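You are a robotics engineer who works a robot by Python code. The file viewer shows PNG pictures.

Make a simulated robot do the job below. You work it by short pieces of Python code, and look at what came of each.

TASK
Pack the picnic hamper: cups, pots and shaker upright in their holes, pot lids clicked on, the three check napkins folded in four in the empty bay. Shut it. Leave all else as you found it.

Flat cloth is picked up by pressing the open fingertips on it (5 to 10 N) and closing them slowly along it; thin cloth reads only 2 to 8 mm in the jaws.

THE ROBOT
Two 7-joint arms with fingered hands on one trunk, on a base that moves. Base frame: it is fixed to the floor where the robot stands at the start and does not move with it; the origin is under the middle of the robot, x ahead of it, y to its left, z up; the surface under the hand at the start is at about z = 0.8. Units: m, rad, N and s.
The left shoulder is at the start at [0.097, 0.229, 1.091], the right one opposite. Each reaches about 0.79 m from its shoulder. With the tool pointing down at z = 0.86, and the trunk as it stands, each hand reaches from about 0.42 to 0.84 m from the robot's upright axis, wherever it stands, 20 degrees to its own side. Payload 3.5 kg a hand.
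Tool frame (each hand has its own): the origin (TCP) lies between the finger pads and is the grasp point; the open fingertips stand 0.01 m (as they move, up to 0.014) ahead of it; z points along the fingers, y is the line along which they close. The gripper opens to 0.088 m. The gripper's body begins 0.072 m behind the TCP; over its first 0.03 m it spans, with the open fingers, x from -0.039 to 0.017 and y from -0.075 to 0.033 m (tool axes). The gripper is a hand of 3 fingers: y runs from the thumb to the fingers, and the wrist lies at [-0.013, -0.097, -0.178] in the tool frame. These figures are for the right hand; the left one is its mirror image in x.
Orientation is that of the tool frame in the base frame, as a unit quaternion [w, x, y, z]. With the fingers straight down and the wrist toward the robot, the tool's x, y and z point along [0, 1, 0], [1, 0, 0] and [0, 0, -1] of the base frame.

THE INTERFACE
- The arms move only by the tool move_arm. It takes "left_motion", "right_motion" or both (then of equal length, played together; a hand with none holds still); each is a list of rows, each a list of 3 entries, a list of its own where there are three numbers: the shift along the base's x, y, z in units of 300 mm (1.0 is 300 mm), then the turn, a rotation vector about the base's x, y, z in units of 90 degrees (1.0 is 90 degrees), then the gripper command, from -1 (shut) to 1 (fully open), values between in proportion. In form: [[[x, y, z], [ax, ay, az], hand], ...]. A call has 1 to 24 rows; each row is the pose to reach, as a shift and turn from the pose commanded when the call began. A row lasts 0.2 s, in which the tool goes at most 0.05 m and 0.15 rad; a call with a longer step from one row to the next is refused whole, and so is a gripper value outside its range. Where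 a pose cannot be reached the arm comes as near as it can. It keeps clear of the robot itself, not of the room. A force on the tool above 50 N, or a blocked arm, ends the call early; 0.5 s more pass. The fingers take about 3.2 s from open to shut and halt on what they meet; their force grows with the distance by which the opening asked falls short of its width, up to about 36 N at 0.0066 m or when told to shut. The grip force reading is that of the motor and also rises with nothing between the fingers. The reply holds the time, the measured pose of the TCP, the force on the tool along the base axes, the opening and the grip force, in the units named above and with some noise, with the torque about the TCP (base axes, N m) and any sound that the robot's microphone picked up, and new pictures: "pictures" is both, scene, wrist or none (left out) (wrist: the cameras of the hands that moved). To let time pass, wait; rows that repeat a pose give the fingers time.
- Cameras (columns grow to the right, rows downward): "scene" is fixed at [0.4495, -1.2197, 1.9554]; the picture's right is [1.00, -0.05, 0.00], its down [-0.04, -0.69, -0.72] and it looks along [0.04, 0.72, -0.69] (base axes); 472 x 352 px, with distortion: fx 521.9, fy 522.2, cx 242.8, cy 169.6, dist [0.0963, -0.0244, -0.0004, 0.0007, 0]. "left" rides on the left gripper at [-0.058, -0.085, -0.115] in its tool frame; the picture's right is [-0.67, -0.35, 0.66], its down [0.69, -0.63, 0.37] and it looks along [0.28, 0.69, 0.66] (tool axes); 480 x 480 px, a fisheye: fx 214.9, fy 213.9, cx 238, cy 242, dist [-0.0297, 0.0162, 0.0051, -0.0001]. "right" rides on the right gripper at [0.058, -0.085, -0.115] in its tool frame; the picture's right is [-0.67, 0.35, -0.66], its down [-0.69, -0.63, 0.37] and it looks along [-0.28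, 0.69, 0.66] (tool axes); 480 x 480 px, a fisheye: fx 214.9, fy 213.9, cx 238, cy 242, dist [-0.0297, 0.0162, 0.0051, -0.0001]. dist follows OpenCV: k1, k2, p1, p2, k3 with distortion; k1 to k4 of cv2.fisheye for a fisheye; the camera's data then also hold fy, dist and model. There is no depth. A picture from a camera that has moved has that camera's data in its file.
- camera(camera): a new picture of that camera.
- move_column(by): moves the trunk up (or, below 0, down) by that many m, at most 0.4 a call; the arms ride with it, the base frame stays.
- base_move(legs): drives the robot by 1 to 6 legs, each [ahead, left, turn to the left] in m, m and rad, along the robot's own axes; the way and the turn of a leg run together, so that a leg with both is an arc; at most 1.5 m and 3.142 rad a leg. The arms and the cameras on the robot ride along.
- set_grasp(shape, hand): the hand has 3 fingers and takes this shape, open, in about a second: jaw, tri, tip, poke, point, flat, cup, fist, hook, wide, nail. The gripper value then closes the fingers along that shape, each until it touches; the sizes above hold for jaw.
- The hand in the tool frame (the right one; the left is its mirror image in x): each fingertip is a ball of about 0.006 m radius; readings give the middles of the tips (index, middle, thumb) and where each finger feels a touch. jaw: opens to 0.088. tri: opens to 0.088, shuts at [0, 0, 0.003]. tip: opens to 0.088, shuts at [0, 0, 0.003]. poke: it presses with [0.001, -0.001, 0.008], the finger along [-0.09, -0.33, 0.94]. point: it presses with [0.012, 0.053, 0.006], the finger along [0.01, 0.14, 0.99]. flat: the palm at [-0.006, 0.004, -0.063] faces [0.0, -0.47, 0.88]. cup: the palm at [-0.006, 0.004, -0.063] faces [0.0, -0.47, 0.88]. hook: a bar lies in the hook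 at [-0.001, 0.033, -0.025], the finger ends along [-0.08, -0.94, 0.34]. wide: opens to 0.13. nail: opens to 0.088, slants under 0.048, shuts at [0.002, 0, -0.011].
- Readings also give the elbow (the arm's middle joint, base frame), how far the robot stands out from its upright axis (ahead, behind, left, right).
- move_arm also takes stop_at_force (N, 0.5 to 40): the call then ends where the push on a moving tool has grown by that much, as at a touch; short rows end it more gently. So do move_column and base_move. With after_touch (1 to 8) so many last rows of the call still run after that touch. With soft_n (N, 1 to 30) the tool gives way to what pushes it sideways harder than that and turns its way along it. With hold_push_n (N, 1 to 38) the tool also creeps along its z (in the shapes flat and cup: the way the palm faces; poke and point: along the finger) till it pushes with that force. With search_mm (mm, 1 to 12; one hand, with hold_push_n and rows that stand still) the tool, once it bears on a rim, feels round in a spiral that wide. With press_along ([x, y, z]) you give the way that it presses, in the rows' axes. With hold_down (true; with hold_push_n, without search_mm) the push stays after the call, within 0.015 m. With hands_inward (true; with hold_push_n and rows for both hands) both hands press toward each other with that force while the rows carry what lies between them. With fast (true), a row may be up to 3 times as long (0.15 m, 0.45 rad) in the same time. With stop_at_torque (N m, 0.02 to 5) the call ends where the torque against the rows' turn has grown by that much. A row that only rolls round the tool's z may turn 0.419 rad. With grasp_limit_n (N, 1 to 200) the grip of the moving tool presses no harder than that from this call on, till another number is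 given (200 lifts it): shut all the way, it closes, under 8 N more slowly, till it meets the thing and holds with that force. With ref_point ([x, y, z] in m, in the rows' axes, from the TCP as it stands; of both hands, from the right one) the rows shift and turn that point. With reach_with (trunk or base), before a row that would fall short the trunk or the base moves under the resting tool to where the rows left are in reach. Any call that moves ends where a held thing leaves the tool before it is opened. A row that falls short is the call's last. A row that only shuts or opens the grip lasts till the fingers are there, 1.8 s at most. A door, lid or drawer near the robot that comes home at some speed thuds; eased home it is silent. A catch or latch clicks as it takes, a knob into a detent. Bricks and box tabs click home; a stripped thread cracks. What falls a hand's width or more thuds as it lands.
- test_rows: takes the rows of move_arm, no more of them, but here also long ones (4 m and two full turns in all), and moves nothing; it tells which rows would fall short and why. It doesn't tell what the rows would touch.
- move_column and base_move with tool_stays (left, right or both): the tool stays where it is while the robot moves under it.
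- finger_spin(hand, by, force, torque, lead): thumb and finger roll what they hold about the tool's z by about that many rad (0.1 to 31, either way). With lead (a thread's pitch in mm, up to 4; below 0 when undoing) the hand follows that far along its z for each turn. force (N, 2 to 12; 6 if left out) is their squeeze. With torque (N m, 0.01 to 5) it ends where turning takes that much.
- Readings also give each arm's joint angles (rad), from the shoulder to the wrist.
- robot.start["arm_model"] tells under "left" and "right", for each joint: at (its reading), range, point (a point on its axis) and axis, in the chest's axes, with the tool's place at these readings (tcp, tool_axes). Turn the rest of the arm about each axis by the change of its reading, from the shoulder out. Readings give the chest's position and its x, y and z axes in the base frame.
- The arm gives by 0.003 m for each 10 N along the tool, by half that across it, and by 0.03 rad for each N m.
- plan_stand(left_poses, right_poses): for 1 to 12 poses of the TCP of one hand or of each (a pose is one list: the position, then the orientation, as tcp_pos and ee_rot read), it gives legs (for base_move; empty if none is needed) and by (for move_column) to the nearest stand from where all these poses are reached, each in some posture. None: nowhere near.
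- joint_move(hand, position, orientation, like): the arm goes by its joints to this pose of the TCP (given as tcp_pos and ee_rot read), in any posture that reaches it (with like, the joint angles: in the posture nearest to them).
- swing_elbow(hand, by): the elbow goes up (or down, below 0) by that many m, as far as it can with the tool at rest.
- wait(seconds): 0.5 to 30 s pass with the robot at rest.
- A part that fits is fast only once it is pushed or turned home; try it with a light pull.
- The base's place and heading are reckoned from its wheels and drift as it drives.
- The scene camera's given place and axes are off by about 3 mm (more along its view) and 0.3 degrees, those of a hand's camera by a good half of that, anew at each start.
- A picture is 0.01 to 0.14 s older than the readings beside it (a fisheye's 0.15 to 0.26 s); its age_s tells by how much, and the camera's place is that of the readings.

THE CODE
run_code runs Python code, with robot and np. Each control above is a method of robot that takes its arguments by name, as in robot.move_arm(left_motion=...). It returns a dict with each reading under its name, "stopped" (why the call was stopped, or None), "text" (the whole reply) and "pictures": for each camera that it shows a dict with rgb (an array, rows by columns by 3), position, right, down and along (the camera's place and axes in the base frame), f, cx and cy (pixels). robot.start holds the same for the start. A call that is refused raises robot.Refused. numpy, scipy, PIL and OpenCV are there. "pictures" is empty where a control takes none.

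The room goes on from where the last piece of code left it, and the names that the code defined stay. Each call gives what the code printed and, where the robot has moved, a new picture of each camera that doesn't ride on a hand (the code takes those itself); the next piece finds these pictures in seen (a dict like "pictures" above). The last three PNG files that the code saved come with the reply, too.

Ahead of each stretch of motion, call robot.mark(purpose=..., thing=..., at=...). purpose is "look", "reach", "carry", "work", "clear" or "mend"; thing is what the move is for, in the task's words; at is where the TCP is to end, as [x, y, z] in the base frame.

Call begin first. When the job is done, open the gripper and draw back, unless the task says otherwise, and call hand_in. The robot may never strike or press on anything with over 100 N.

Request:
begin()

```text
The code runs in /workdir/runs/start0.
time: 0.0
left_tcp_pos: [0.4054, -0.0149, 1.28]
left_ee_rot: [0.0, 0.707, 0.707, 0.0]
left_wrist_force: [0.0, 0.0, 0.0]
left_torque: [0.0, 0.0, 0.0]
left_width: 0.0875
left_grip_force: 0.1
left_shape: jaw
left_fingertips: [[-0.0053, 0.0484, 0.0024], [0.0084, 0.0506, 0.0028], [-0.0005, -0.0502, 0.001]]
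left_joint angles: [2.878, 0.791, -1.532, 1.431, 2.686, -2.061, 1.943]
left_elbow: [0.238, 0.26, 1.357]
right_tcp_pos: [0.3483, -0.4536, 1.194]
right_ee_rot: [-0.001, 0.707, 0.707, 0.001]
right_wrist_force: [0.0, 0.0, 0.0]
right_torque: [0.0, 0.0, 0.0]
right_width: 0.0875
right_grip_force: 0.0
right_shape: jaw
right_fingertips: [[0.0052, 0.0489, 0.0017], [-0.0091, 0.0493, 0.0026], [0.0001, -0.0503, 0.0015]]
right_joint angles: [1.716, 2.255, -0.733, 1.824, 2.679, -1.957, 0.871]
right_elbow: [0.035, -0.505, 1.186]
trunk travel left (down, up): [-0.148, 0.306]
robot x, y, heading: [0.0007, -0.0017, -0.001]
stands out: [0.47, 0.24, 0.32, 0.58]
chest position: [0.0465, -0.0017, 1.065]
chest axes: [[0.969, 0.0004, -0.247], [0.0, 1.0, 0.0016], [0.247, -0.0015, 0.969]]
at 0 s; pictures: scene
```

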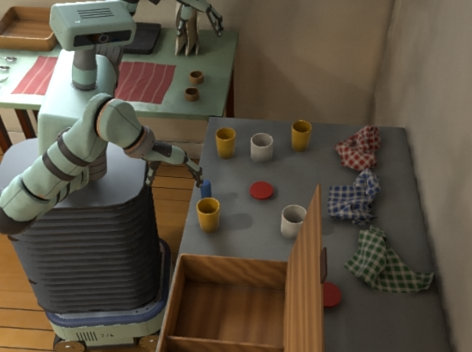

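```python
from PIL import Image
import cv2, os
print(robot.start.keys())
print(robot.start['arm_model'])
def save(p,name,scale=2):
    im=Image.fromarray(p['rgb']); im=im.resize((int(im.width*scale),int(im.height*scale)),Image.BICUBIC); im.save(name)
P={}
for c in ['scene','left','right']:
    r=robot.camera(camera=c); p=r['pictures'][c]; P[c]=p
    print(c,{k:v for k,v in p.items() if k!='rgb'})
    save(p,c+'.png',3 if c=='scene' else 2)
```

```text
dict_keys(['stopped', 'text', 'time', 'left_tcp_pos', 'left_ee_rot', 'left_wrist_force', 'left_torque', 'left_width', 'left_grip_force', 'left_shape', 'left_fingertips', 'left_joint angles', 'left_elbow', 'right_tcp_pos', 'right_ee_rot', 'right_wrist_force', 'right_torque', 'right_width', 'right_grip_force', 'right_shape', 'right_fingertips', 'right_joint angles', 'right_elbow', 'trunk travel left (down, up)', 'robot x, y, heading', 'stands out', 'chest position', 'chest axes', 'pictures', 'arm_model'])
{'left': {'at': [2.87735, 0.78976, -1.53292, 1.43187, 2.68641, -2.06054, 1.9422], 'range': [[-1.15192, 2.96706], [-0.40143, 2.56563], [-2.56563, 2.56563], [0.03491, 2.51327], [-2.86234, 2.86234], [-2.86234, 2.86234], [-3.00197, 3.00197]], 'point': [[0.0372, 0.1747, 0.0004], [0.0423, 0.2306, 0.0377], [0.0629, 0.2486, 0.1238], [0.1135, 0.2623, 0.33], [0.1303, 0.1857, 0.3853], [0.1529, 0.0025, 0.4464], [0.1959, 0.0024, 0.4121]], 'axis': [[0.0004, -0.9558, -0.294], [-0.9659, -0.0764, 0.2473], [-0.2282, -0.1991, -0.953], [0.9698, 0.0394, -0.2405], [-0.1162, 0.9422, -0.3144], [-0.894, 0.3139, -0.3198], [-0.7816, 0.0028, 0.6238]], 'slides': [False, False, False, False, False, False, False], 'tcp': [0.291, -0.0108, 0.2984], 'tool_axes': [[0.0008, 1.0, -0.0036], [0.9686, 0.0001, 0.2488], [0.2488, -0.0037, -0.9686]]}, 'right': {'at':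 [1.71566, 2.25514, -0.73321, 1.82439, 2.67856, -1.95686, 0.87092], 'range': [[-1.15192, 2.96706], [-0.40143, 2.56563], [-2.56563, 2.56563], [0.03491, 2.51327], [-2.86234, 2.86234], [-2.86234, 2.86234], [-3.00197, 3.00197]], 'point': [[0.037, -0.1713, 0.001], [0.0567, -0.232, 0.0229], [0.0231, -0.3134, 0.043], [-0.0408, -0.5032, 0.1149], [0.0057, -0.5072, 0.1987], [0.1188, -0.4623, 0.3503], [0.1618, -0.4623, 0.316]], 'axis': [[-0.0011, -0.9549, 0.297], [0.1467, -0.2939, -0.9445], [-0.3719, -0.9012, 0.2227], [-0.7792, 0.4334, 0.4527], [0.5817, 0.2311, 0.7799], [0.8043, -0.5572, 0.2065], [0.7815, -0.0008, -0.6239]], 'slides': [False, False, False, False, False, False, False], 'tcp': [0.2568, -0.4498, 0.2021], 'tool_axes': [[-0.0003, 1.0, -0.0017], [0.9686, 0.0007, 0.2487], [0.2487, -0.0016, -0.9686]]}}
scene {'position': array([ 0.4495, -1.2197,  1.9554]), 'right': array([ 0.9985, -0.0538,  0.    ]), 'down': array([-0.0372, -0.6898, -0.723 ]), 'along': array([ 0.0389,  0.722 , -0.6908]), 'f': 521.9, 'cx': 242.8, 'cy': 169.6, 'fy': 522.2, 'dist': array([ 0.0963, -0.0244, -0.0004,  0.0007,  0.    ]), 'model': 'radial', 'age_s': 0.088}
left {'position': array([ 0.3209, -0.0728,  1.3948]), 'right': array([-0.3495, -0.6706, -0.6544]), 'down': array([-0.6304,  0.685 , -0.3651]), 'along': array([ 0.6931,  0.285 , -0.6621]), 'f': 214.9, 'cx': 238.0, 'cy': 242.0, 'fy': 213.9, 'dist': array([-0.0297,  0.0162,  0.0051, -0.0001]), 'model': 'fisheye', 'age_s': 0.214}
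right {'position': array([ 0.2629, -0.3957,  1.3098]), 'right': array([ 0.3508, -0.6701,  0.6542]), 'down': array([-0.6294, -0.6859, -0.3651]), 'along': array([ 0.6934, -0.2837, -0.6624]), 'f': 214.9, 'cx': 238.0, 'cy': 242.0, 'fy': 213.9, 'dist': array([-0.0297,  0.0162,  0.0051, -0.0001]), 'model': 'fisheye', 'age_s': 0.25}
at 0 s; pictures: scene.png, left.png, right.png
```

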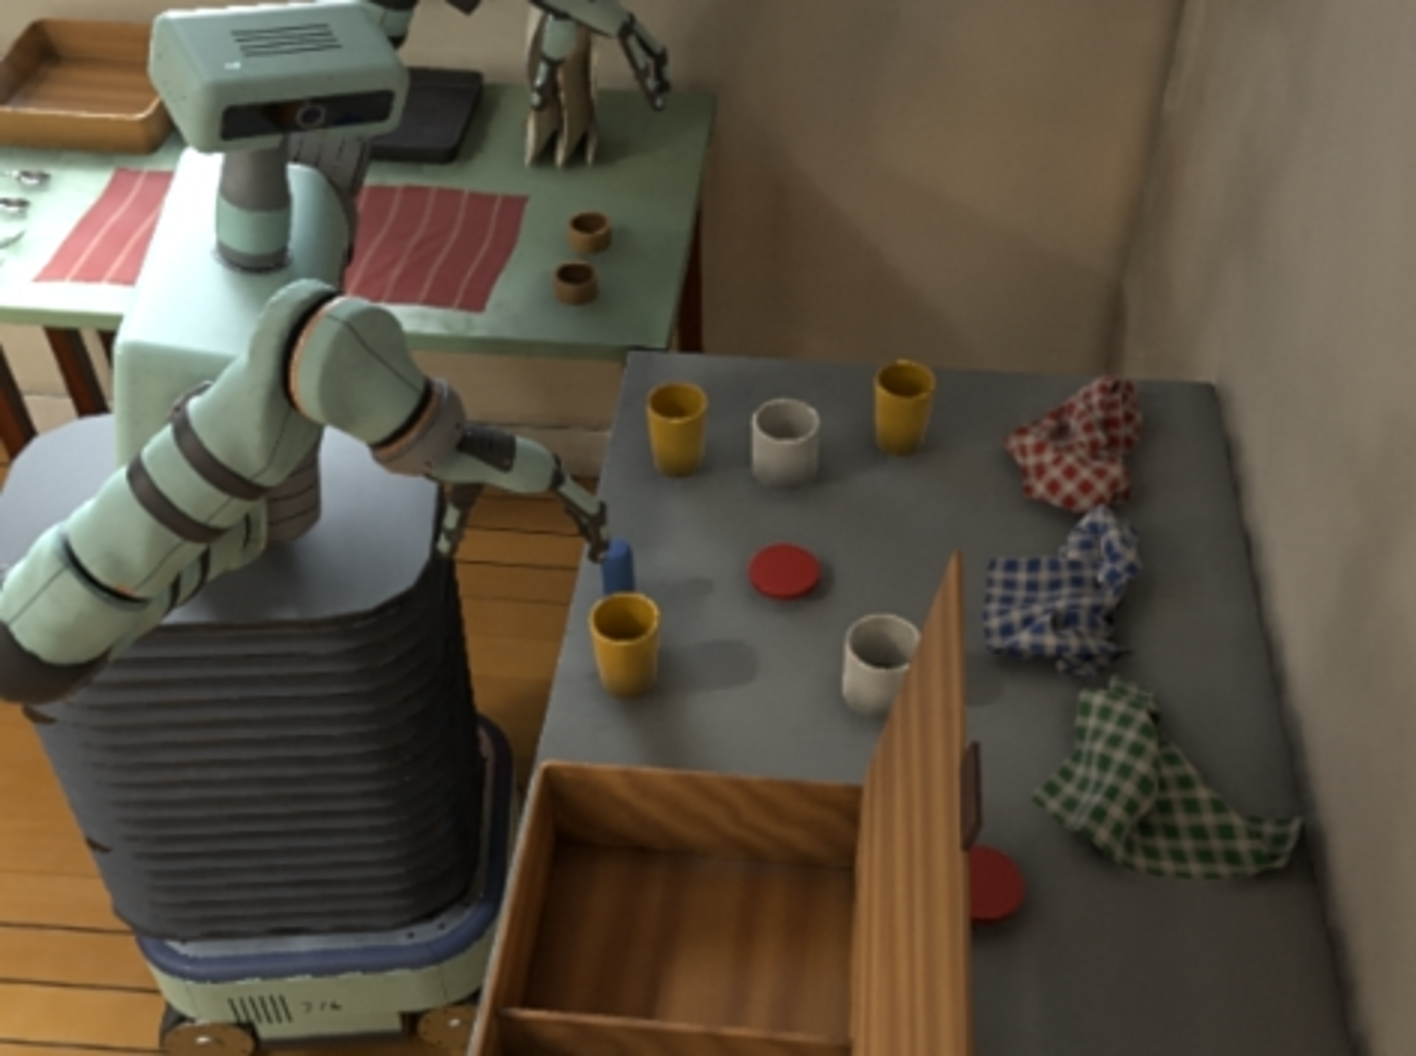

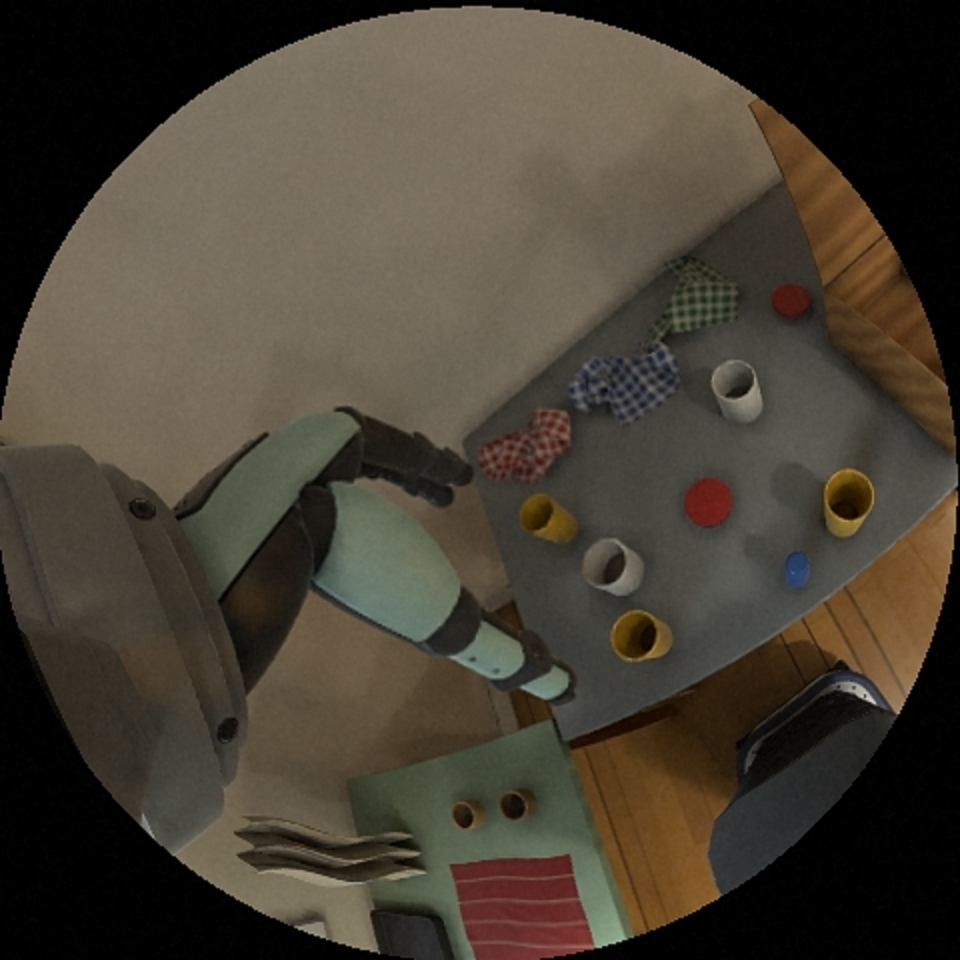

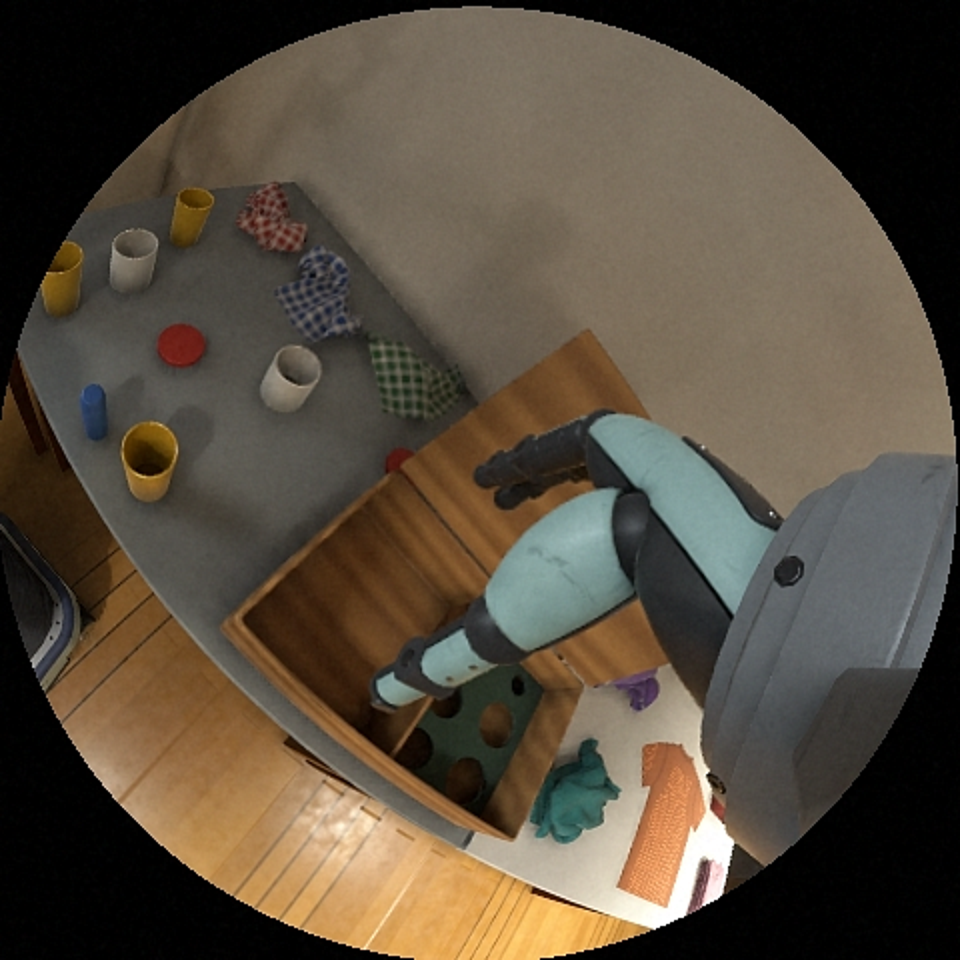

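```python
from scipy.spatial.transform import Rotation as Rot
def camR(p): return np.array([p['right'],p['down'],p['along']],float)
def K(p): return np.array([[p['f'],0,p['cx']],[0,p.get('fy',p['f']),p['cy']],[0,0,1.]])
def proj(p,X):
    X=np.atleast_2d(np.asarray(X,float)); C=(X-p['position'])@camR(p).T
    d=p['dist']
    if p['model']=='fisheye':
        r=np.hypot(C[:,0],C[:,1]); th=np.arctan2(r,C[:,2])
        td=th*(1+d[0]*th**2+d[1]*th**4+d[2]*th**6+d[3]*th**8)
        s=td/np.maximum(r,1e-12); x=C[:,0]*s; y=C[:,1]*s
        bad=th>1.25
    else:
        x=C[:,0]/C[:,2]; y=C[:,1]/C[:,2]; r2=x*x+y*y
        k=1+d[0]*r2+d[1]*r2**2+d[4]*r2**3
        x,y=x*k+2*d[2]*x*y+d[3]*(r2+2*x*x), y*k+d[2]*(r2+2*y*y)+2*d[3]*x*y
        bad=(C[:,2]<=0)|(r2>0.6)
    uv=np.c_[p['f']*x+p['cx'],p['fy']*y+p['cy']]; uv[bad]=-1000
    return uv
def ray(p,uv):
    uv=np.atleast_2d(np.asarray(uv,float)); d=p['dist']
    x=(uv[:,0]-p['cx'])/p['f']; y=(uv[:,1]-p['cy'])/p['fy']
    if p['model']=='fisheye':
        td=np.hypot(x,y); th=td.copy()
        for i in range(20):
            f=th*(1+d[0]*th**2+d[1]*th**4+d[2]*th**6+d[3]*th**8)-td
            th-=f/(1+3*d[0]*th**2+5*d[1]*th**4+7*d[2]*th**6+9*d[3]*th**8)
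        s=np.sin(th)/np.maximum(td,1e-12); C=np.c_[x*s,y*s,np.cos(th)]
    else:
        n=cv2.undistortPoints(uv.reshape(-1,1,2),K(p),np.array(d,float)).reshape(-1,2)
        C=np.c_[n,np.ones(len(n))]; C/=np.linalg.norm(C,axis=1)[:,None]
    return C@np.linalg.inv(camR(p)).T
def onz(p,uv,z):
    r=ray(p,uv); t=(z-p['position'][2])/r[:,2]; return (p['position']+r*t[:,None]).squeeze()
def tri(obs):
    A=np.zeros((3,3)); b=np.zeros(3); rs=[]
    for p,uv in obs:
        r=ray(p,uv)[0]; r/=np.linalg.norm(r); M=np.eye(3)-np.outer(r,r); A+=M; b+=M@p['position']; rs.append((M,p['position']))
    X=np.linalg.solve(A,b); return X,[round(float(np.linalg.norm(M@(X-o))),4) for M,o in rs]
def ortho(p,z,xr,yr,res=0.001,grid=0.05,name=None,gain=1.0):
    # image up = +x, image left = +y
    xs=np.arange(xr[1],xr[0],-res); ys=np.arange(yr[1],yr[0],-res)
    Y,X=np.meshgrid(ys,xs); uv=proj(p,np.c_[X.ravel(),Y.ravel(),np.full(X.size,z)])
    im=cv2.remap(p['rgb'],uv[:,0].reshape(X.shape).astype(np.float32),uv[:,1].reshape(X.shape).astype(np.float32),cv2.INTER_CUBIC)
    im=np.clip(im.astype(float)*gain,0,255).astype(np.uint8)
    if grid:
        ov=im.copy()
        for x in np.arange(np.ceil(xr[0]/grid)*grid,xr[1],grid):
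            r=int(round((xr[1]-x)/res)); cv2.line(ov,(0,r),(im.shape[1],r),(0,255,255),1)
        for y in np.arange(np.ceil(yr[0]/grid)*grid,yr[1],grid):
            c=int(round((yr[1]-y)/res)); cv2.line(ov,(c,0),(c,im.shape[0]),(0,255,255),1)
        im=cv2.addWeighted(im,0.75,ov,0.25,0)
        for x in np.arange(np.ceil(xr[0]/grid)*grid,xr[1],grid):
            r=int(round((xr[1]-x)/res)); cv2.putText(im,'%.2f'%x,(0,r),0,0.4,(255,255,0),1)
        for y in np.arange(np.ceil(yr[0]/grid)*grid,yr[1],grid):
            c=int(round((yr[1]-y)/res)); cv2.putText(im,'%.2f'%y,(c-15,10),0,0.4,(255,255,0),1)
    if name: Image.fromarray(im).save(name)
    return im
def crop(p,box,name,scale=6,gain=1.0):
    x0,y0,x1,y1=box
    im=cv2.resize(p['rgb'][y0:y1,x0:x1],None,fx=scale,fy=scale,interpolation=cv2.INTER_CUBIC)
    im=np.clip(im.astype(float)*gain,0,255).astype(np.uint8)
    for x in range((x0//10+1)*10,x1,10):
        c=int((x-x0+0.5)*scale); cv2.line(im,(c,0),(c,6),(255,255,0),1)
        if x%20==0: cv2.putText(im,str(x),(c-12,18),0,0.4,(255,255,0),1)
    for y in range((y0//10+1)*10,y1,10):
        c=int((y-y0+0.5)*scale); cv2.line(im,(0,c),(6,c),(255,255,0),1)
        if y%20==0: cv2.putText(im,str(y),(8,c+4),0,0.4,(255,255,0),1)
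    if name: Image.fromarray(im).save(name)
    return im
S,L,R=P['scene'],P['left'],P['right']
def s3(u,v): return ((u+.5)/3-.5,(v+.5)/3-.5)
def s2(u,v): return ((u+.5)/2-.5,(v+.5)/2-.5)
print('lid1',tri([(S,s3(785,569)),(L,s2(709,501)),(R,s2(181,344))]))
print('cupA',tri([(S,s3(625,616)),(L,s2(849,494)),(R,s2(150,449))]))
print('cupB',tri([(S,s3(677,401)),(L,s2(636,636))]))
print('cupC',tri([(S,s3(905,380)),(L,s2(540,513)),(R,s2(195,201))]))
print('pot1',tri([(S,s3(786,420)),(L,s2(607,563)),(R,s2(135,246))]))
print('pot2',tri([(S,s3(884,643)),(L,s2(734,380)),(R,s2(297,365))]))
print('shaker',tri([(S,s3(617,548)),(L,s2(797,565)),(R,s2(92,393))]))
print('tablecorner',tri([(S,s3(1215,383)),(L,s2(463,441)),(R,s2(296,182))]))
print('tablecorner',tri([(S,s3(629,352)),(L,s2(568,741))]))
print('hamper near-left',tri([(S,s3(541,762)),(R,s2(222,628))]))
print('hamper far-left',tri([(S,s3(863,785)),(R,s2(402,468)),(L,s2(826,290))]))
print('lid top-left',tri([(S,s3(958,550)),(R,s2(588,329)),(L,s2(750,102))]))
ortho(S,0.8,(0.25,1.05),(-0.7,0.5),0.001,name='a.png',gain=1.4)
ortho(L,0.8,(0.25,1.05),(-0.7,0.5),0.001,name='b.png',gain=1.4)
ortho(R,0.8,(0.25,1.05),(-1.2,0.2),0.001,name='c.png',gain=1.4)
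```

```text
lid1 (array([ 0.56384914, -0.12247557,  0.81550239]), [0.0034, 0.0015, 0.0045])
cupA (array([ 0.40611795, -0.24615697,  0.89061739]), [0.0026, 0.0027, 0.0042])
cupB (array([0.4622178 , 0.05673277, 0.89531108]), [0.0007, 0.0007])
cupC (array([0.7067202 , 0.07748116, 0.8881767 ]), [0.0066, 0.0013, 0.0063])
pot1 (array([0.57646625, 0.04088904, 0.87037805]), [0.0057, 0.0012, 0.0061])
pot2 (array([ 0.64216455, -0.2720043 ,  0.86956394]), [0.0019, 0.0016, 0.0031])
shaker (array([ 0.39802771, -0.14487892,  0.87802979]), [0.0024, 0.0011, 0.0032])
tablecorner (array([1.08255868, 0.1618014 , 0.79852984]), [0.0059, 0.0022, 0.0038])
tablecorner (array([0.40893903, 0.25076028, 0.81134437]), [0.0012, 0.0012])
hamper near-left (array([ 0.32957634, -0.41964076,  0.90669489]), [0.0075, 0.0075])
hamper far-left (array([ 0.59861171, -0.46402577,  0.91796297]), [0.0013, 0.0033, 0.0027])
lid top-left (array([ 0.64728426, -0.4688062 ,  1.18781813]), [0.002, 0.0028, 0.001])
at 0 s; pictures: a.png, b.png, c.png
```

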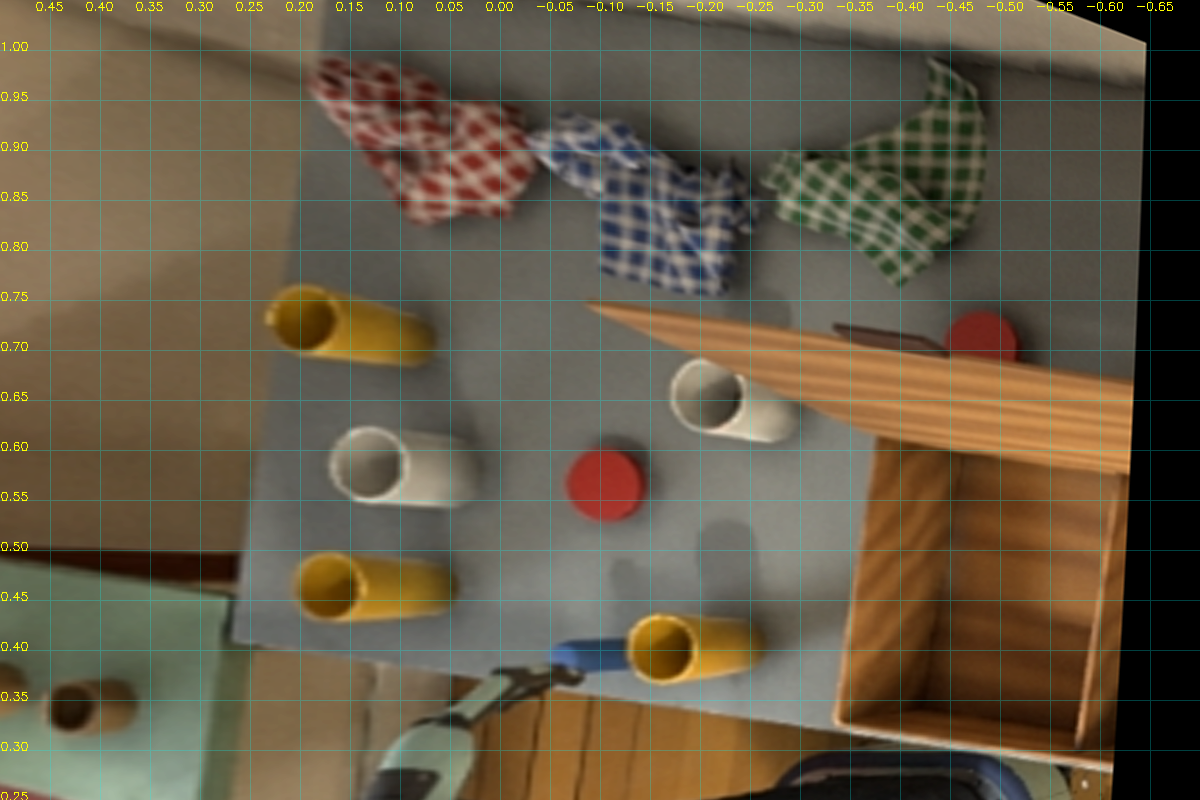

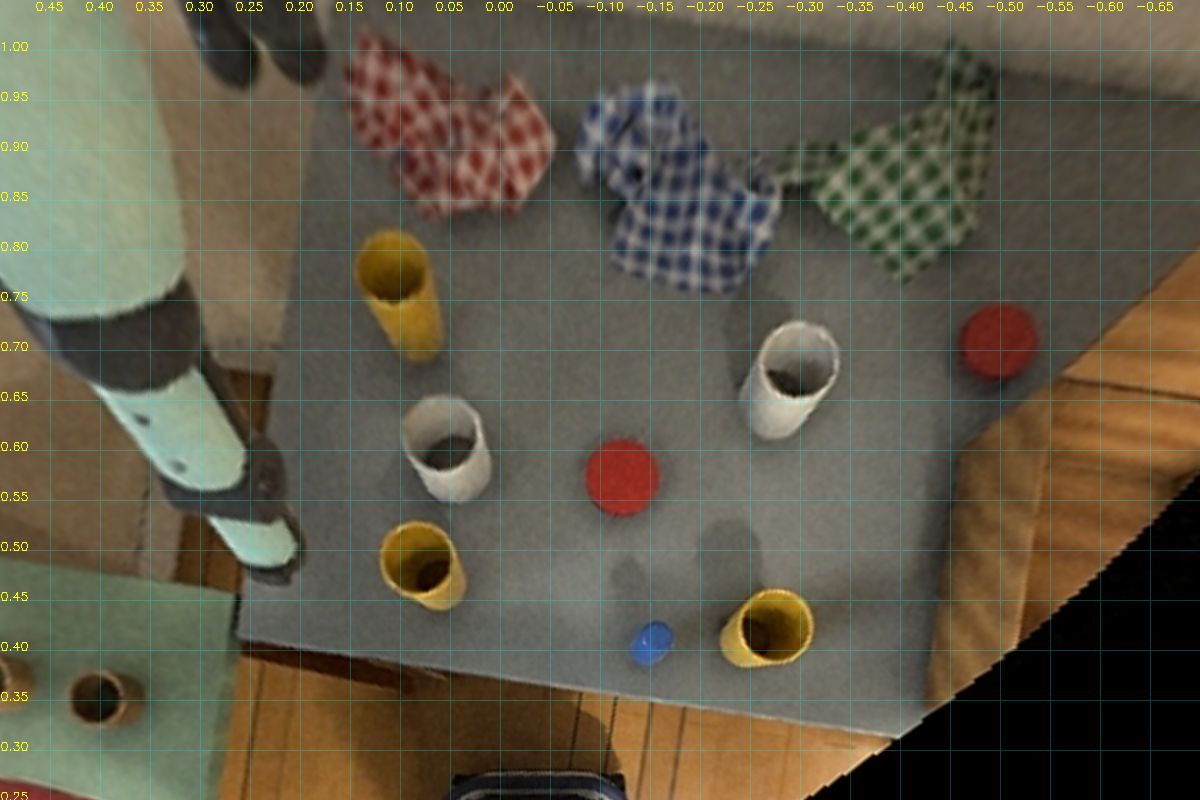

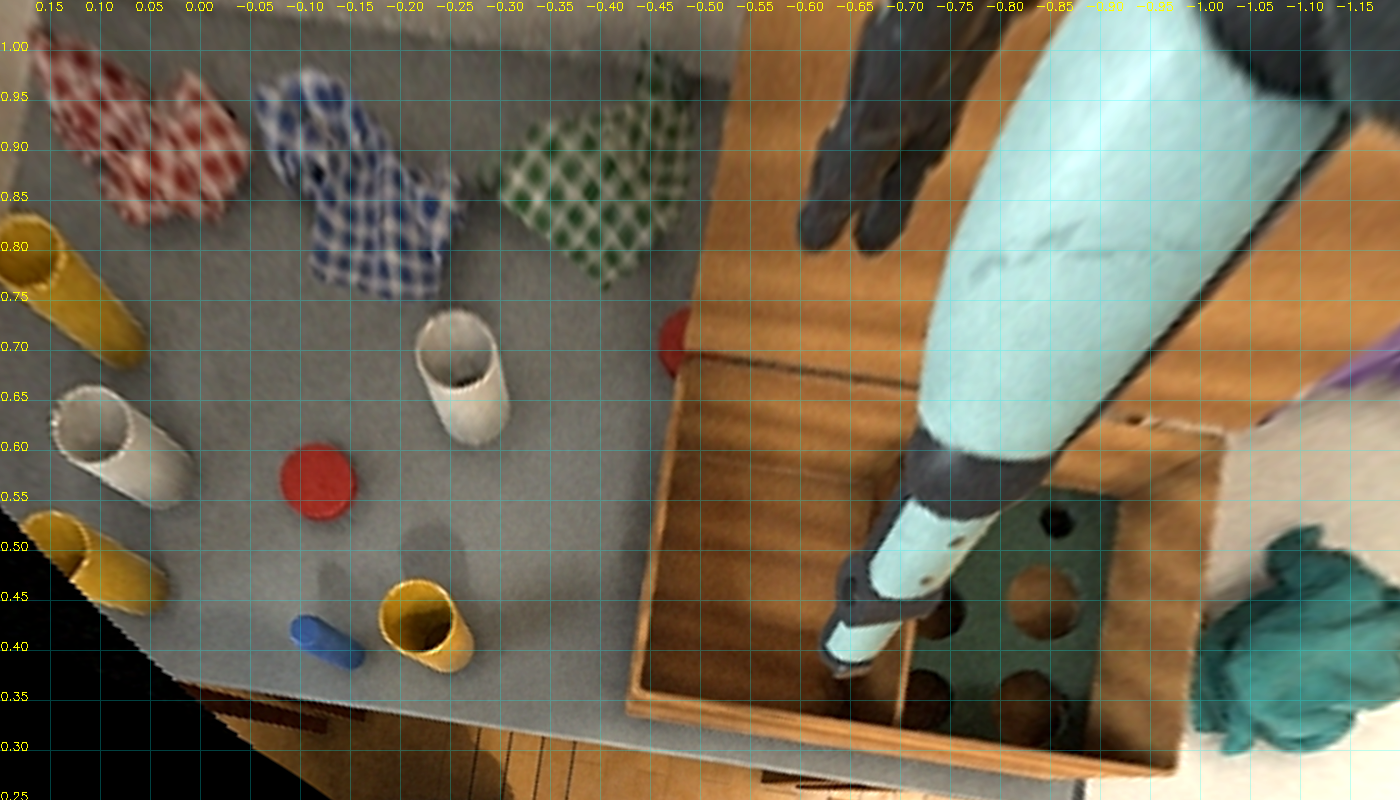

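```python
def shot(c,n=4):
    ps=[robot.camera(camera=c)['pictures'][c] for i in range(n)]
    p=dict(ps[-1]); p['rgb']=np.mean([q['rgb'].astype(float) for q in ps],0).round().astype(np.uint8)
    for k in ['position','right','down','along']: p[k]=np.mean([q[k] for q in ps],0)
    return p
import time
t=time.time()
S=shot('scene',6);L=shot('left',6);R=shot('right',6)
print(time.time()-t)
S0,L0,R0=S,L,R
crop(R,(100,220,330,440),'a.png',5,1.6)
crop(S,(185,110,445,352),'b.png',5,1.3)
crop(L,(230,110,470,350),'c.png',5,1.5)
print(robot.camera(camera='scene').keys())
```

```text
6.5426366329193115
dict_keys(['stopped', 'text', 'taken', 'pictures'])
at 0 s; pictures: a.png, b.png, c.png
```

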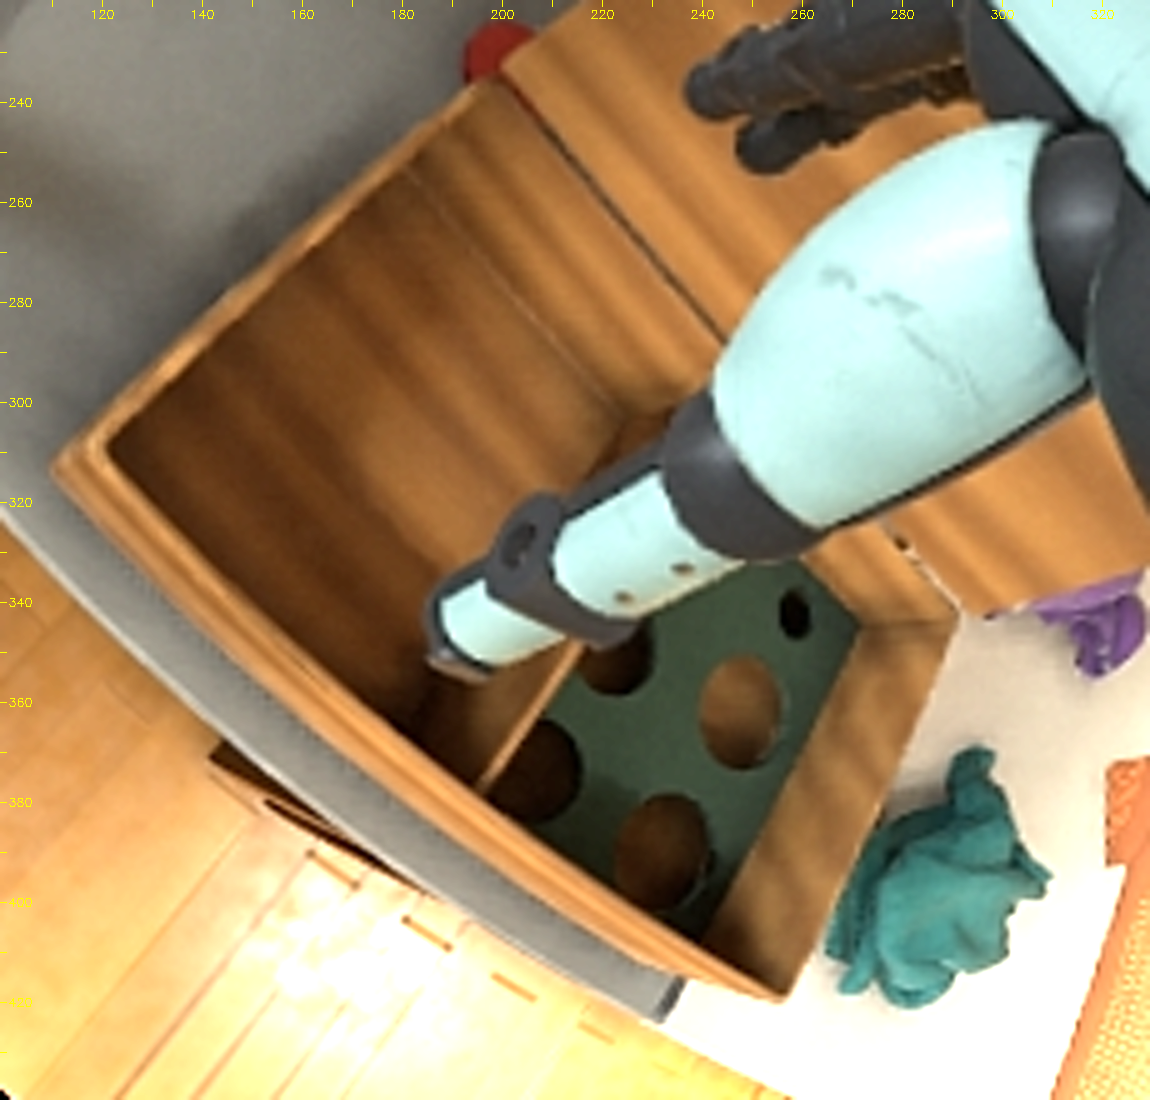

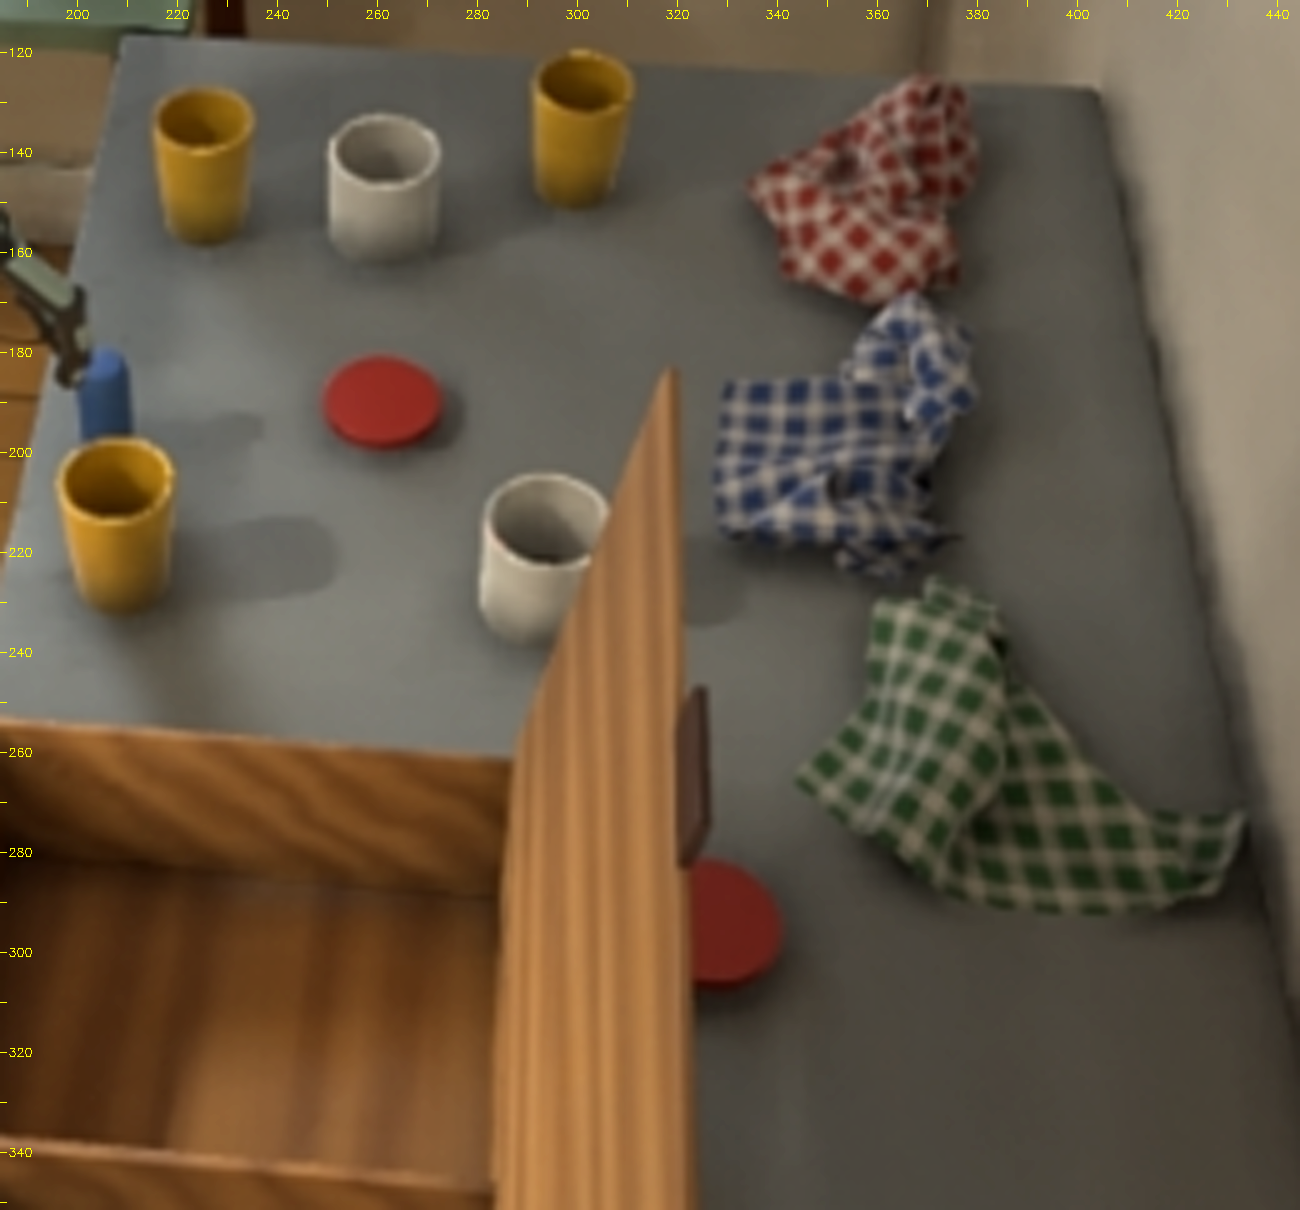

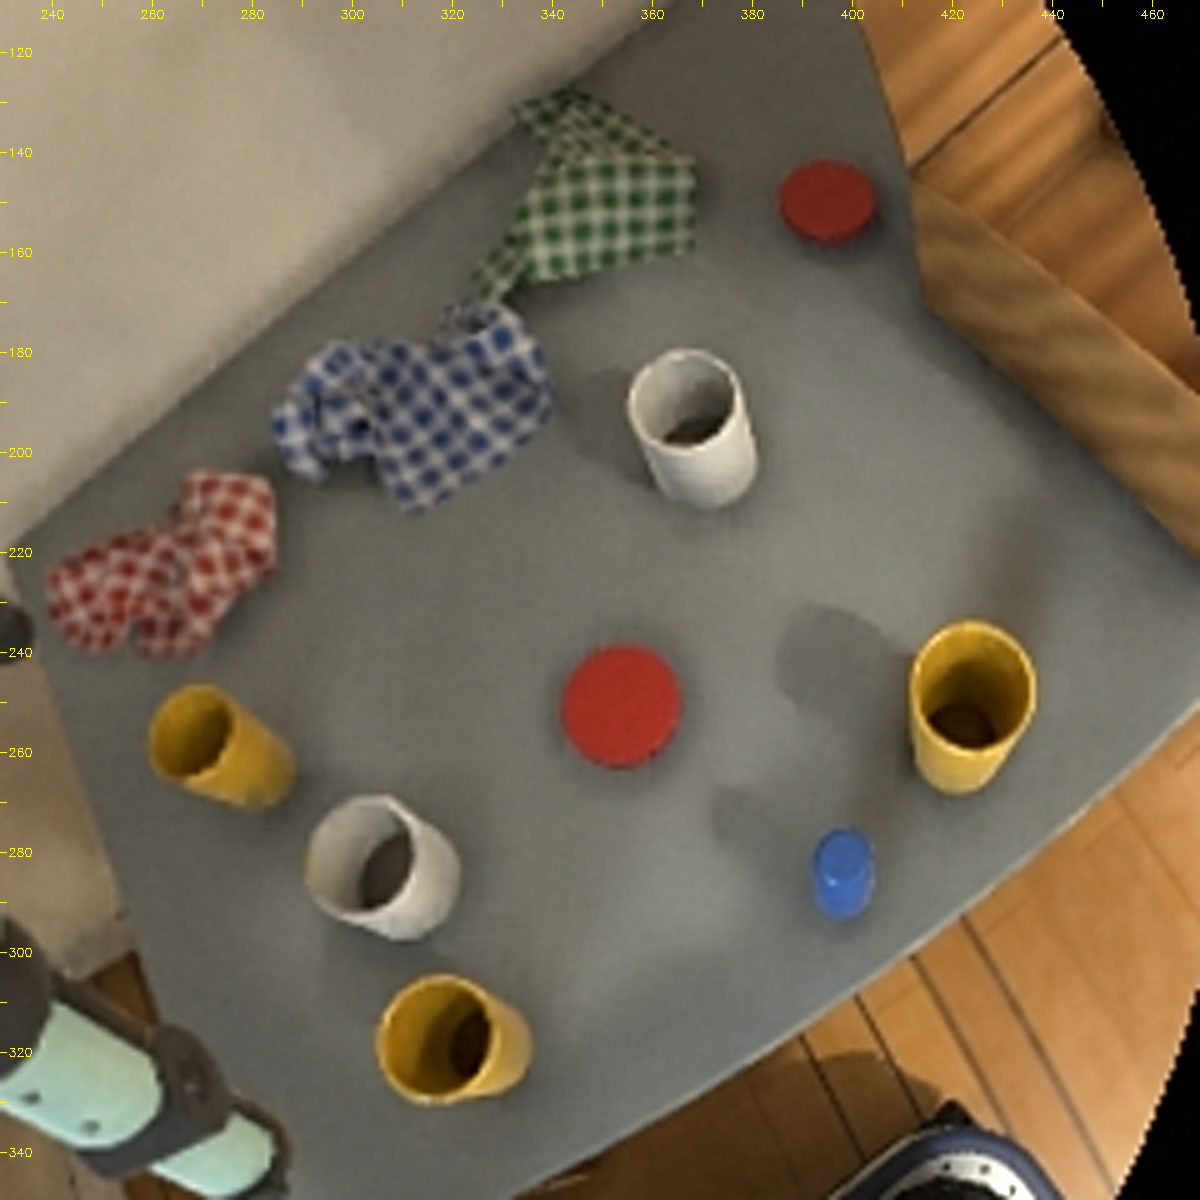

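```python
from scipy.ndimage import map_coordinates
from scipy.optimize import least_squares, minimize
def circ(c,r,n=72):
    a=np.linspace(0,2*np.pi,n,endpoint=False); return np.c_[c[0]+r*np.cos(a),c[1]+r*np.sin(a),np.full(n,c[2])]
def overlay(p,curves,box,name=None,scale=8,gain=1.3):
    im=crop(p,box,None,scale,gain).copy()
    for cv_ in curves:
        uv=proj(p,cv_); q=((uv-[box[0],box[1]]+0.5)*scale-0.5)
        for a in q:
            if abs(a).max()<5000: cv2.circle(im,(int(round(a[0])),int(round(a[1]))),1,(0,255,255),-1)
    if name: Image.fromarray(im).save(name)
    return im
def boxat(p,X,h=20):
    u,v=proj(p,X)[0]; H,W=p['rgb'].shape[:2]
    x0=int(np.clip(u-h,0,W-2*h)); y0=int(np.clip(v-h,0,H-2*h)); return (x0,y0,x0+2*h,y0+2*h)
# table edge
e1=onz(S,s3(629,352),0.8); e2=onz(S,s3(538,745),0.8); e3=onz(S,s3(1215,383),0.8)
print(e1,e2,e3,np.degrees(np.arctan2(*(e1-e2)[:2])),np.degrees(np.arctan2((e3-e1)[1],(e3-e1)[0])))
items={'cupA':([0.406,-0.246,0.892],0.031,0.024),'cupB':([0.462,0.057,0.892],0.031,0.024),'cupC':([0.707,0.078,0.892],0.031,0.024),
'pot1':([0.576,0.041,0.87],0.034,0.034),'pot2':([0.642,-0.272,0.87],0.034,0.034),'shaker':([0.398,-0.145,0.878],0.013,0.014),'lid1':([0.564,-0.1225,0.812],0.036,0.036),'lid2':([0.70,-0.49,0.812],0.036,0.036)}
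rows=[]
for p in (S,L,R):
    row=[]
    for k,(c,r1,r0) in items.items():
        row.append(overlay(p,[circ(c,r1,24),circ([c[0],c[1],0.8],r0,24)],boxat(p,[c[0],c[1],(c[2]+0.8)/2],24),scale=5))
    rows.append(row)
Image.fromarray(np.vstack([np.hstack(r[:4]) for r in rows])).save('a.png')
Image.fromarray(np.vstack([np.hstack(r[4:]) for r in rows])).save('b.png')
ortho(R,0.835,(0.22,0.65),(-0.95,-0.4),0.0005,name='c.png',gain=1.8)
```

```text
[0.40964813 0.26603757 0.8       ] [ 0.32172385 -0.31552598  0.8       ] [1.08565146 0.1689922  0.8       ] 8.597212997517422 -8.16942524377561
at 0 s; pictures: a.png, b.png, c.png
```

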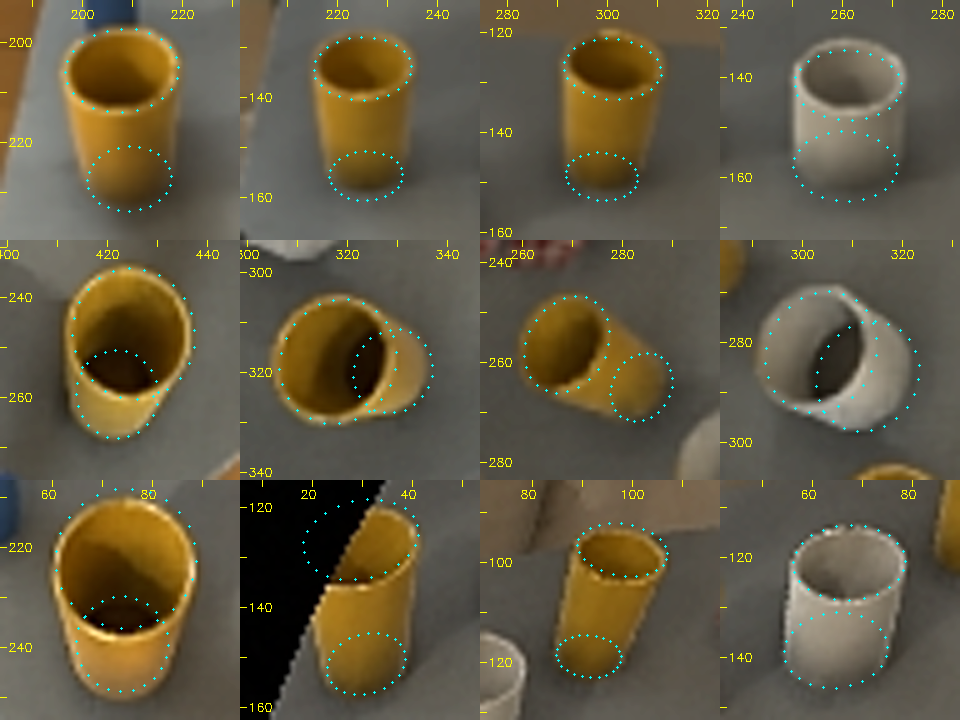

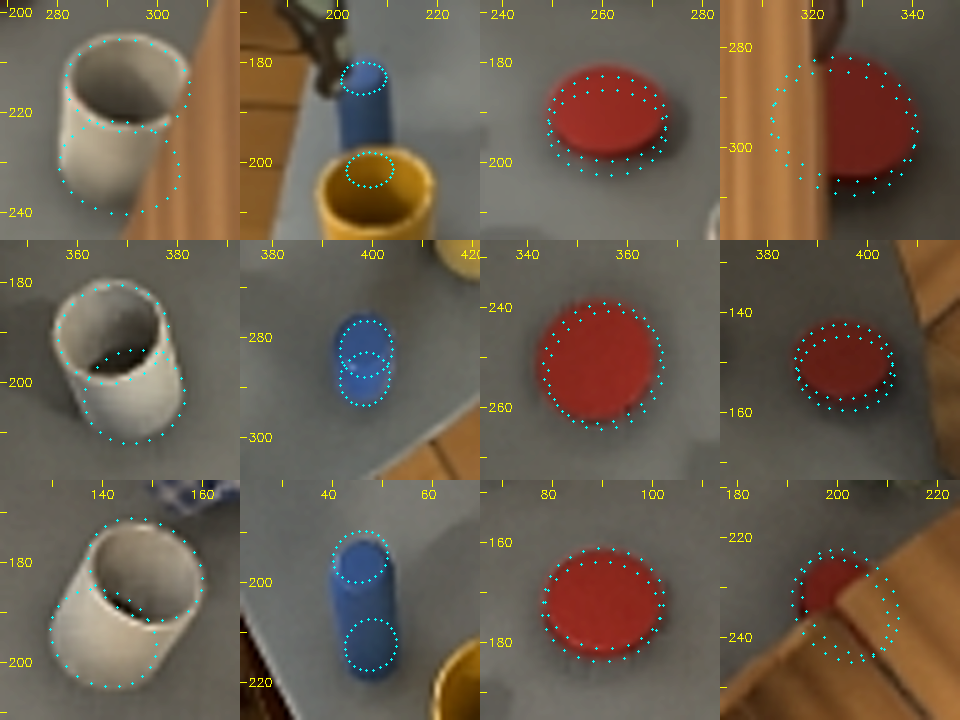

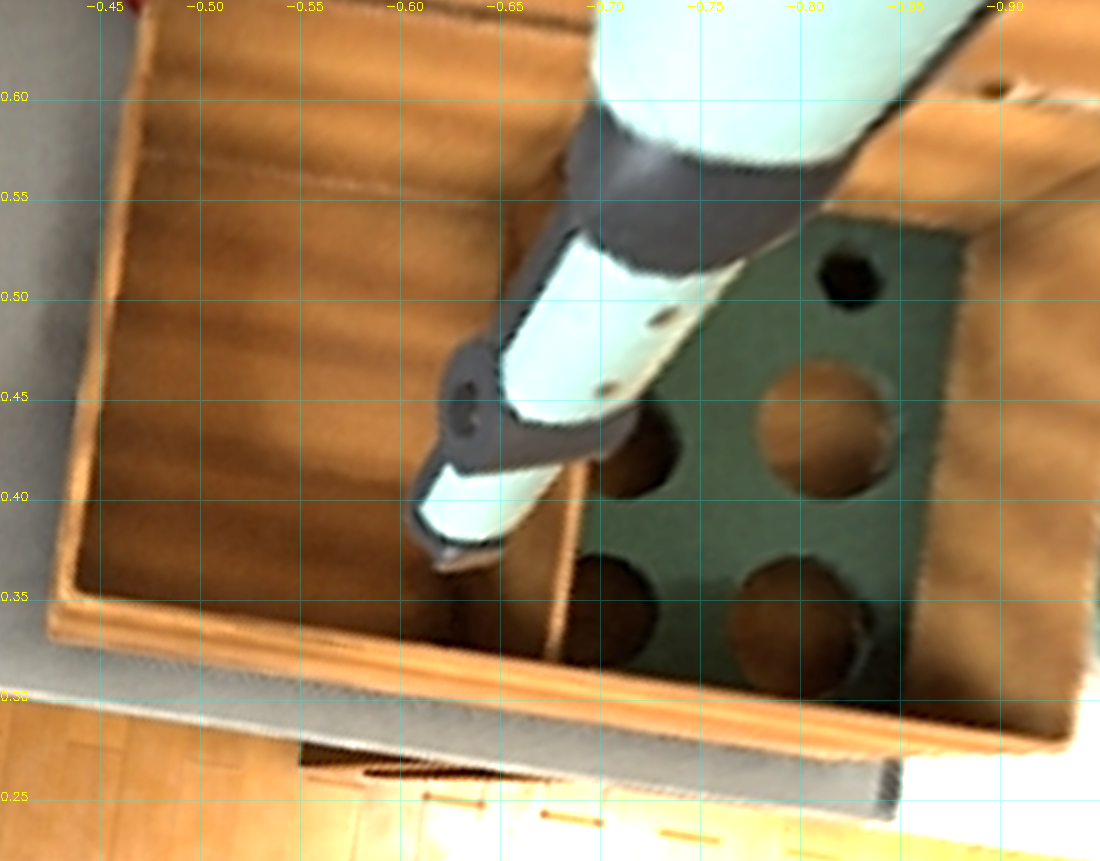

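```python
AM=robot.start['arm_model']
def q2R(q): return Rot.from_quat([q[1],q[2],q[3],q[0]]).as_matrix()
def R2q(M):
    q=Rot.from_matrix(M).as_quat(); return [float(q[3]),float(q[0]),float(q[1]),float(q[2])]
R_DOWN=np.array([[0,1,0],[1,0,0],[0,0,-1.]]).T
def Rz(d): return Rot.from_euler('z',d,degrees=True).as_matrix()
def ori(yaw,pitch=0,roll=0):
    # yaw: heading of tool y (thumb->fingers); pitch>0: fingers lean toward +tool y ; roll about tool y
    return Rz(yaw)@Rot.from_euler('y',-pitch,degrees=True).as_matrix()@Rot.from_euler('x',roll,degrees=True).as_matrix()@R_DOWN
def pose(p,M): return [float(x) for x in p]+R2q(M)
def fk(h,q,full=False):
    m=AM[h]; Rr=np.eye(3); t=np.zeros(3); pts=[];axs=[]
    for i in range(7):
        a=np.array(m['axis'][i]); a/=np.linalg.norm(a); p=np.array(m['point'][i])
        pts.append(Rr@p+t); axs.append(Rr@a)
        Ri=Rot.from_rotvec(a*(q[i]-m['at'][i])).as_matrix()
        t=Rr@(p-Ri@p)+t; Rr=Rr@Ri
    T=Rr@np.array(m['tcp'])+t; M=Rr@np.array(m['tool_axes']).T
    return (T,M,np.array(pts),np.array(axs)) if full else (T,M)
st=robot.start
Cp=np.array(st['chest position']);Ca=np.array(st['chest axes']).T
for h in ('left','right'):
    T,M,pts,_=fk(h,st[h+'_joint angles'],True); print(Cp+Ca@T,np.round(Cp+pts@Ca.T,3))
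holes=[(0.345,-0.70),(0.43,-0.71),(0.515,-0.725),(0.335,-0.80),(0.435,-0.81),(0.51,-0.825)]
hp=[pose([x,y,0.875],ori(-8.4)) for x,y in holes]
print(robot.plan_stand(right_poses=hp))
ip=[pose(c[:2]+[c[2]-0.01],ori(20)) for k,(c,_,_) in items.items()]
for k,p in zip(items,ip):
    print(k,robot.plan_stand(right_poses=hp+[p])['text'])
```

```text
[ 0.40212495 -0.01256222  1.28317684] [[8.300e-02 1.730e-01 1.056e+00]
 [9.700e-02 2.290e-01 1.091e+00]
 [1.380e-01 2.470e-01 1.170e+00]
 [2.380e-01 2.610e-01 1.357e+00]
 [2.680e-01 1.840e-01 1.407e+00]
 [3.050e-01 1.000e-03 1.461e+00]
 [3.380e-01 1.000e-03 1.417e+00]]
[ 0.34524096 -0.45163699  1.19686225] [[ 0.083 -0.173  1.057]
 [ 0.107 -0.234  1.073]
 [ 0.08  -0.315  1.1  ]
 [ 0.035 -0.505  1.186]
 [ 0.101 -0.509  1.255]
 [ 0.248 -0.465  1.374]
 [ 0.281 -0.464  1.331]]
{'stopped': None, 'text': 'legs: [[0.15, -0.15, 0.0]]\nby: 0.0', 'legs': [[0.15, -0.15, 0.0]], 'by': 0.0, 'pictures': {}}
cupA legs: [[0.0, -0.225, 0.0]]
by: 0.0
cupB legs: [[0.15, -0.15, 0.0]]
by: 0.0
cupC legs: [[0.225, -0.15, 0.0]]
by: 0.0
pot1 legs: [[0.15, -0.15, 0.0]]
by: 0.0
pot2 legs: [[0.15, -0.15, 0.0]]
by: 0.0
shaker legs: [[0.075, -0.225, 0.0]]
by: 0.0
lid1 legs: [[0.15, -0.15, 0.0]]
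by: 0.0
lid2 legs: [[0.15, -0.15, 0.0]]
by: 0.0
at 0 s; pictures: scene
```

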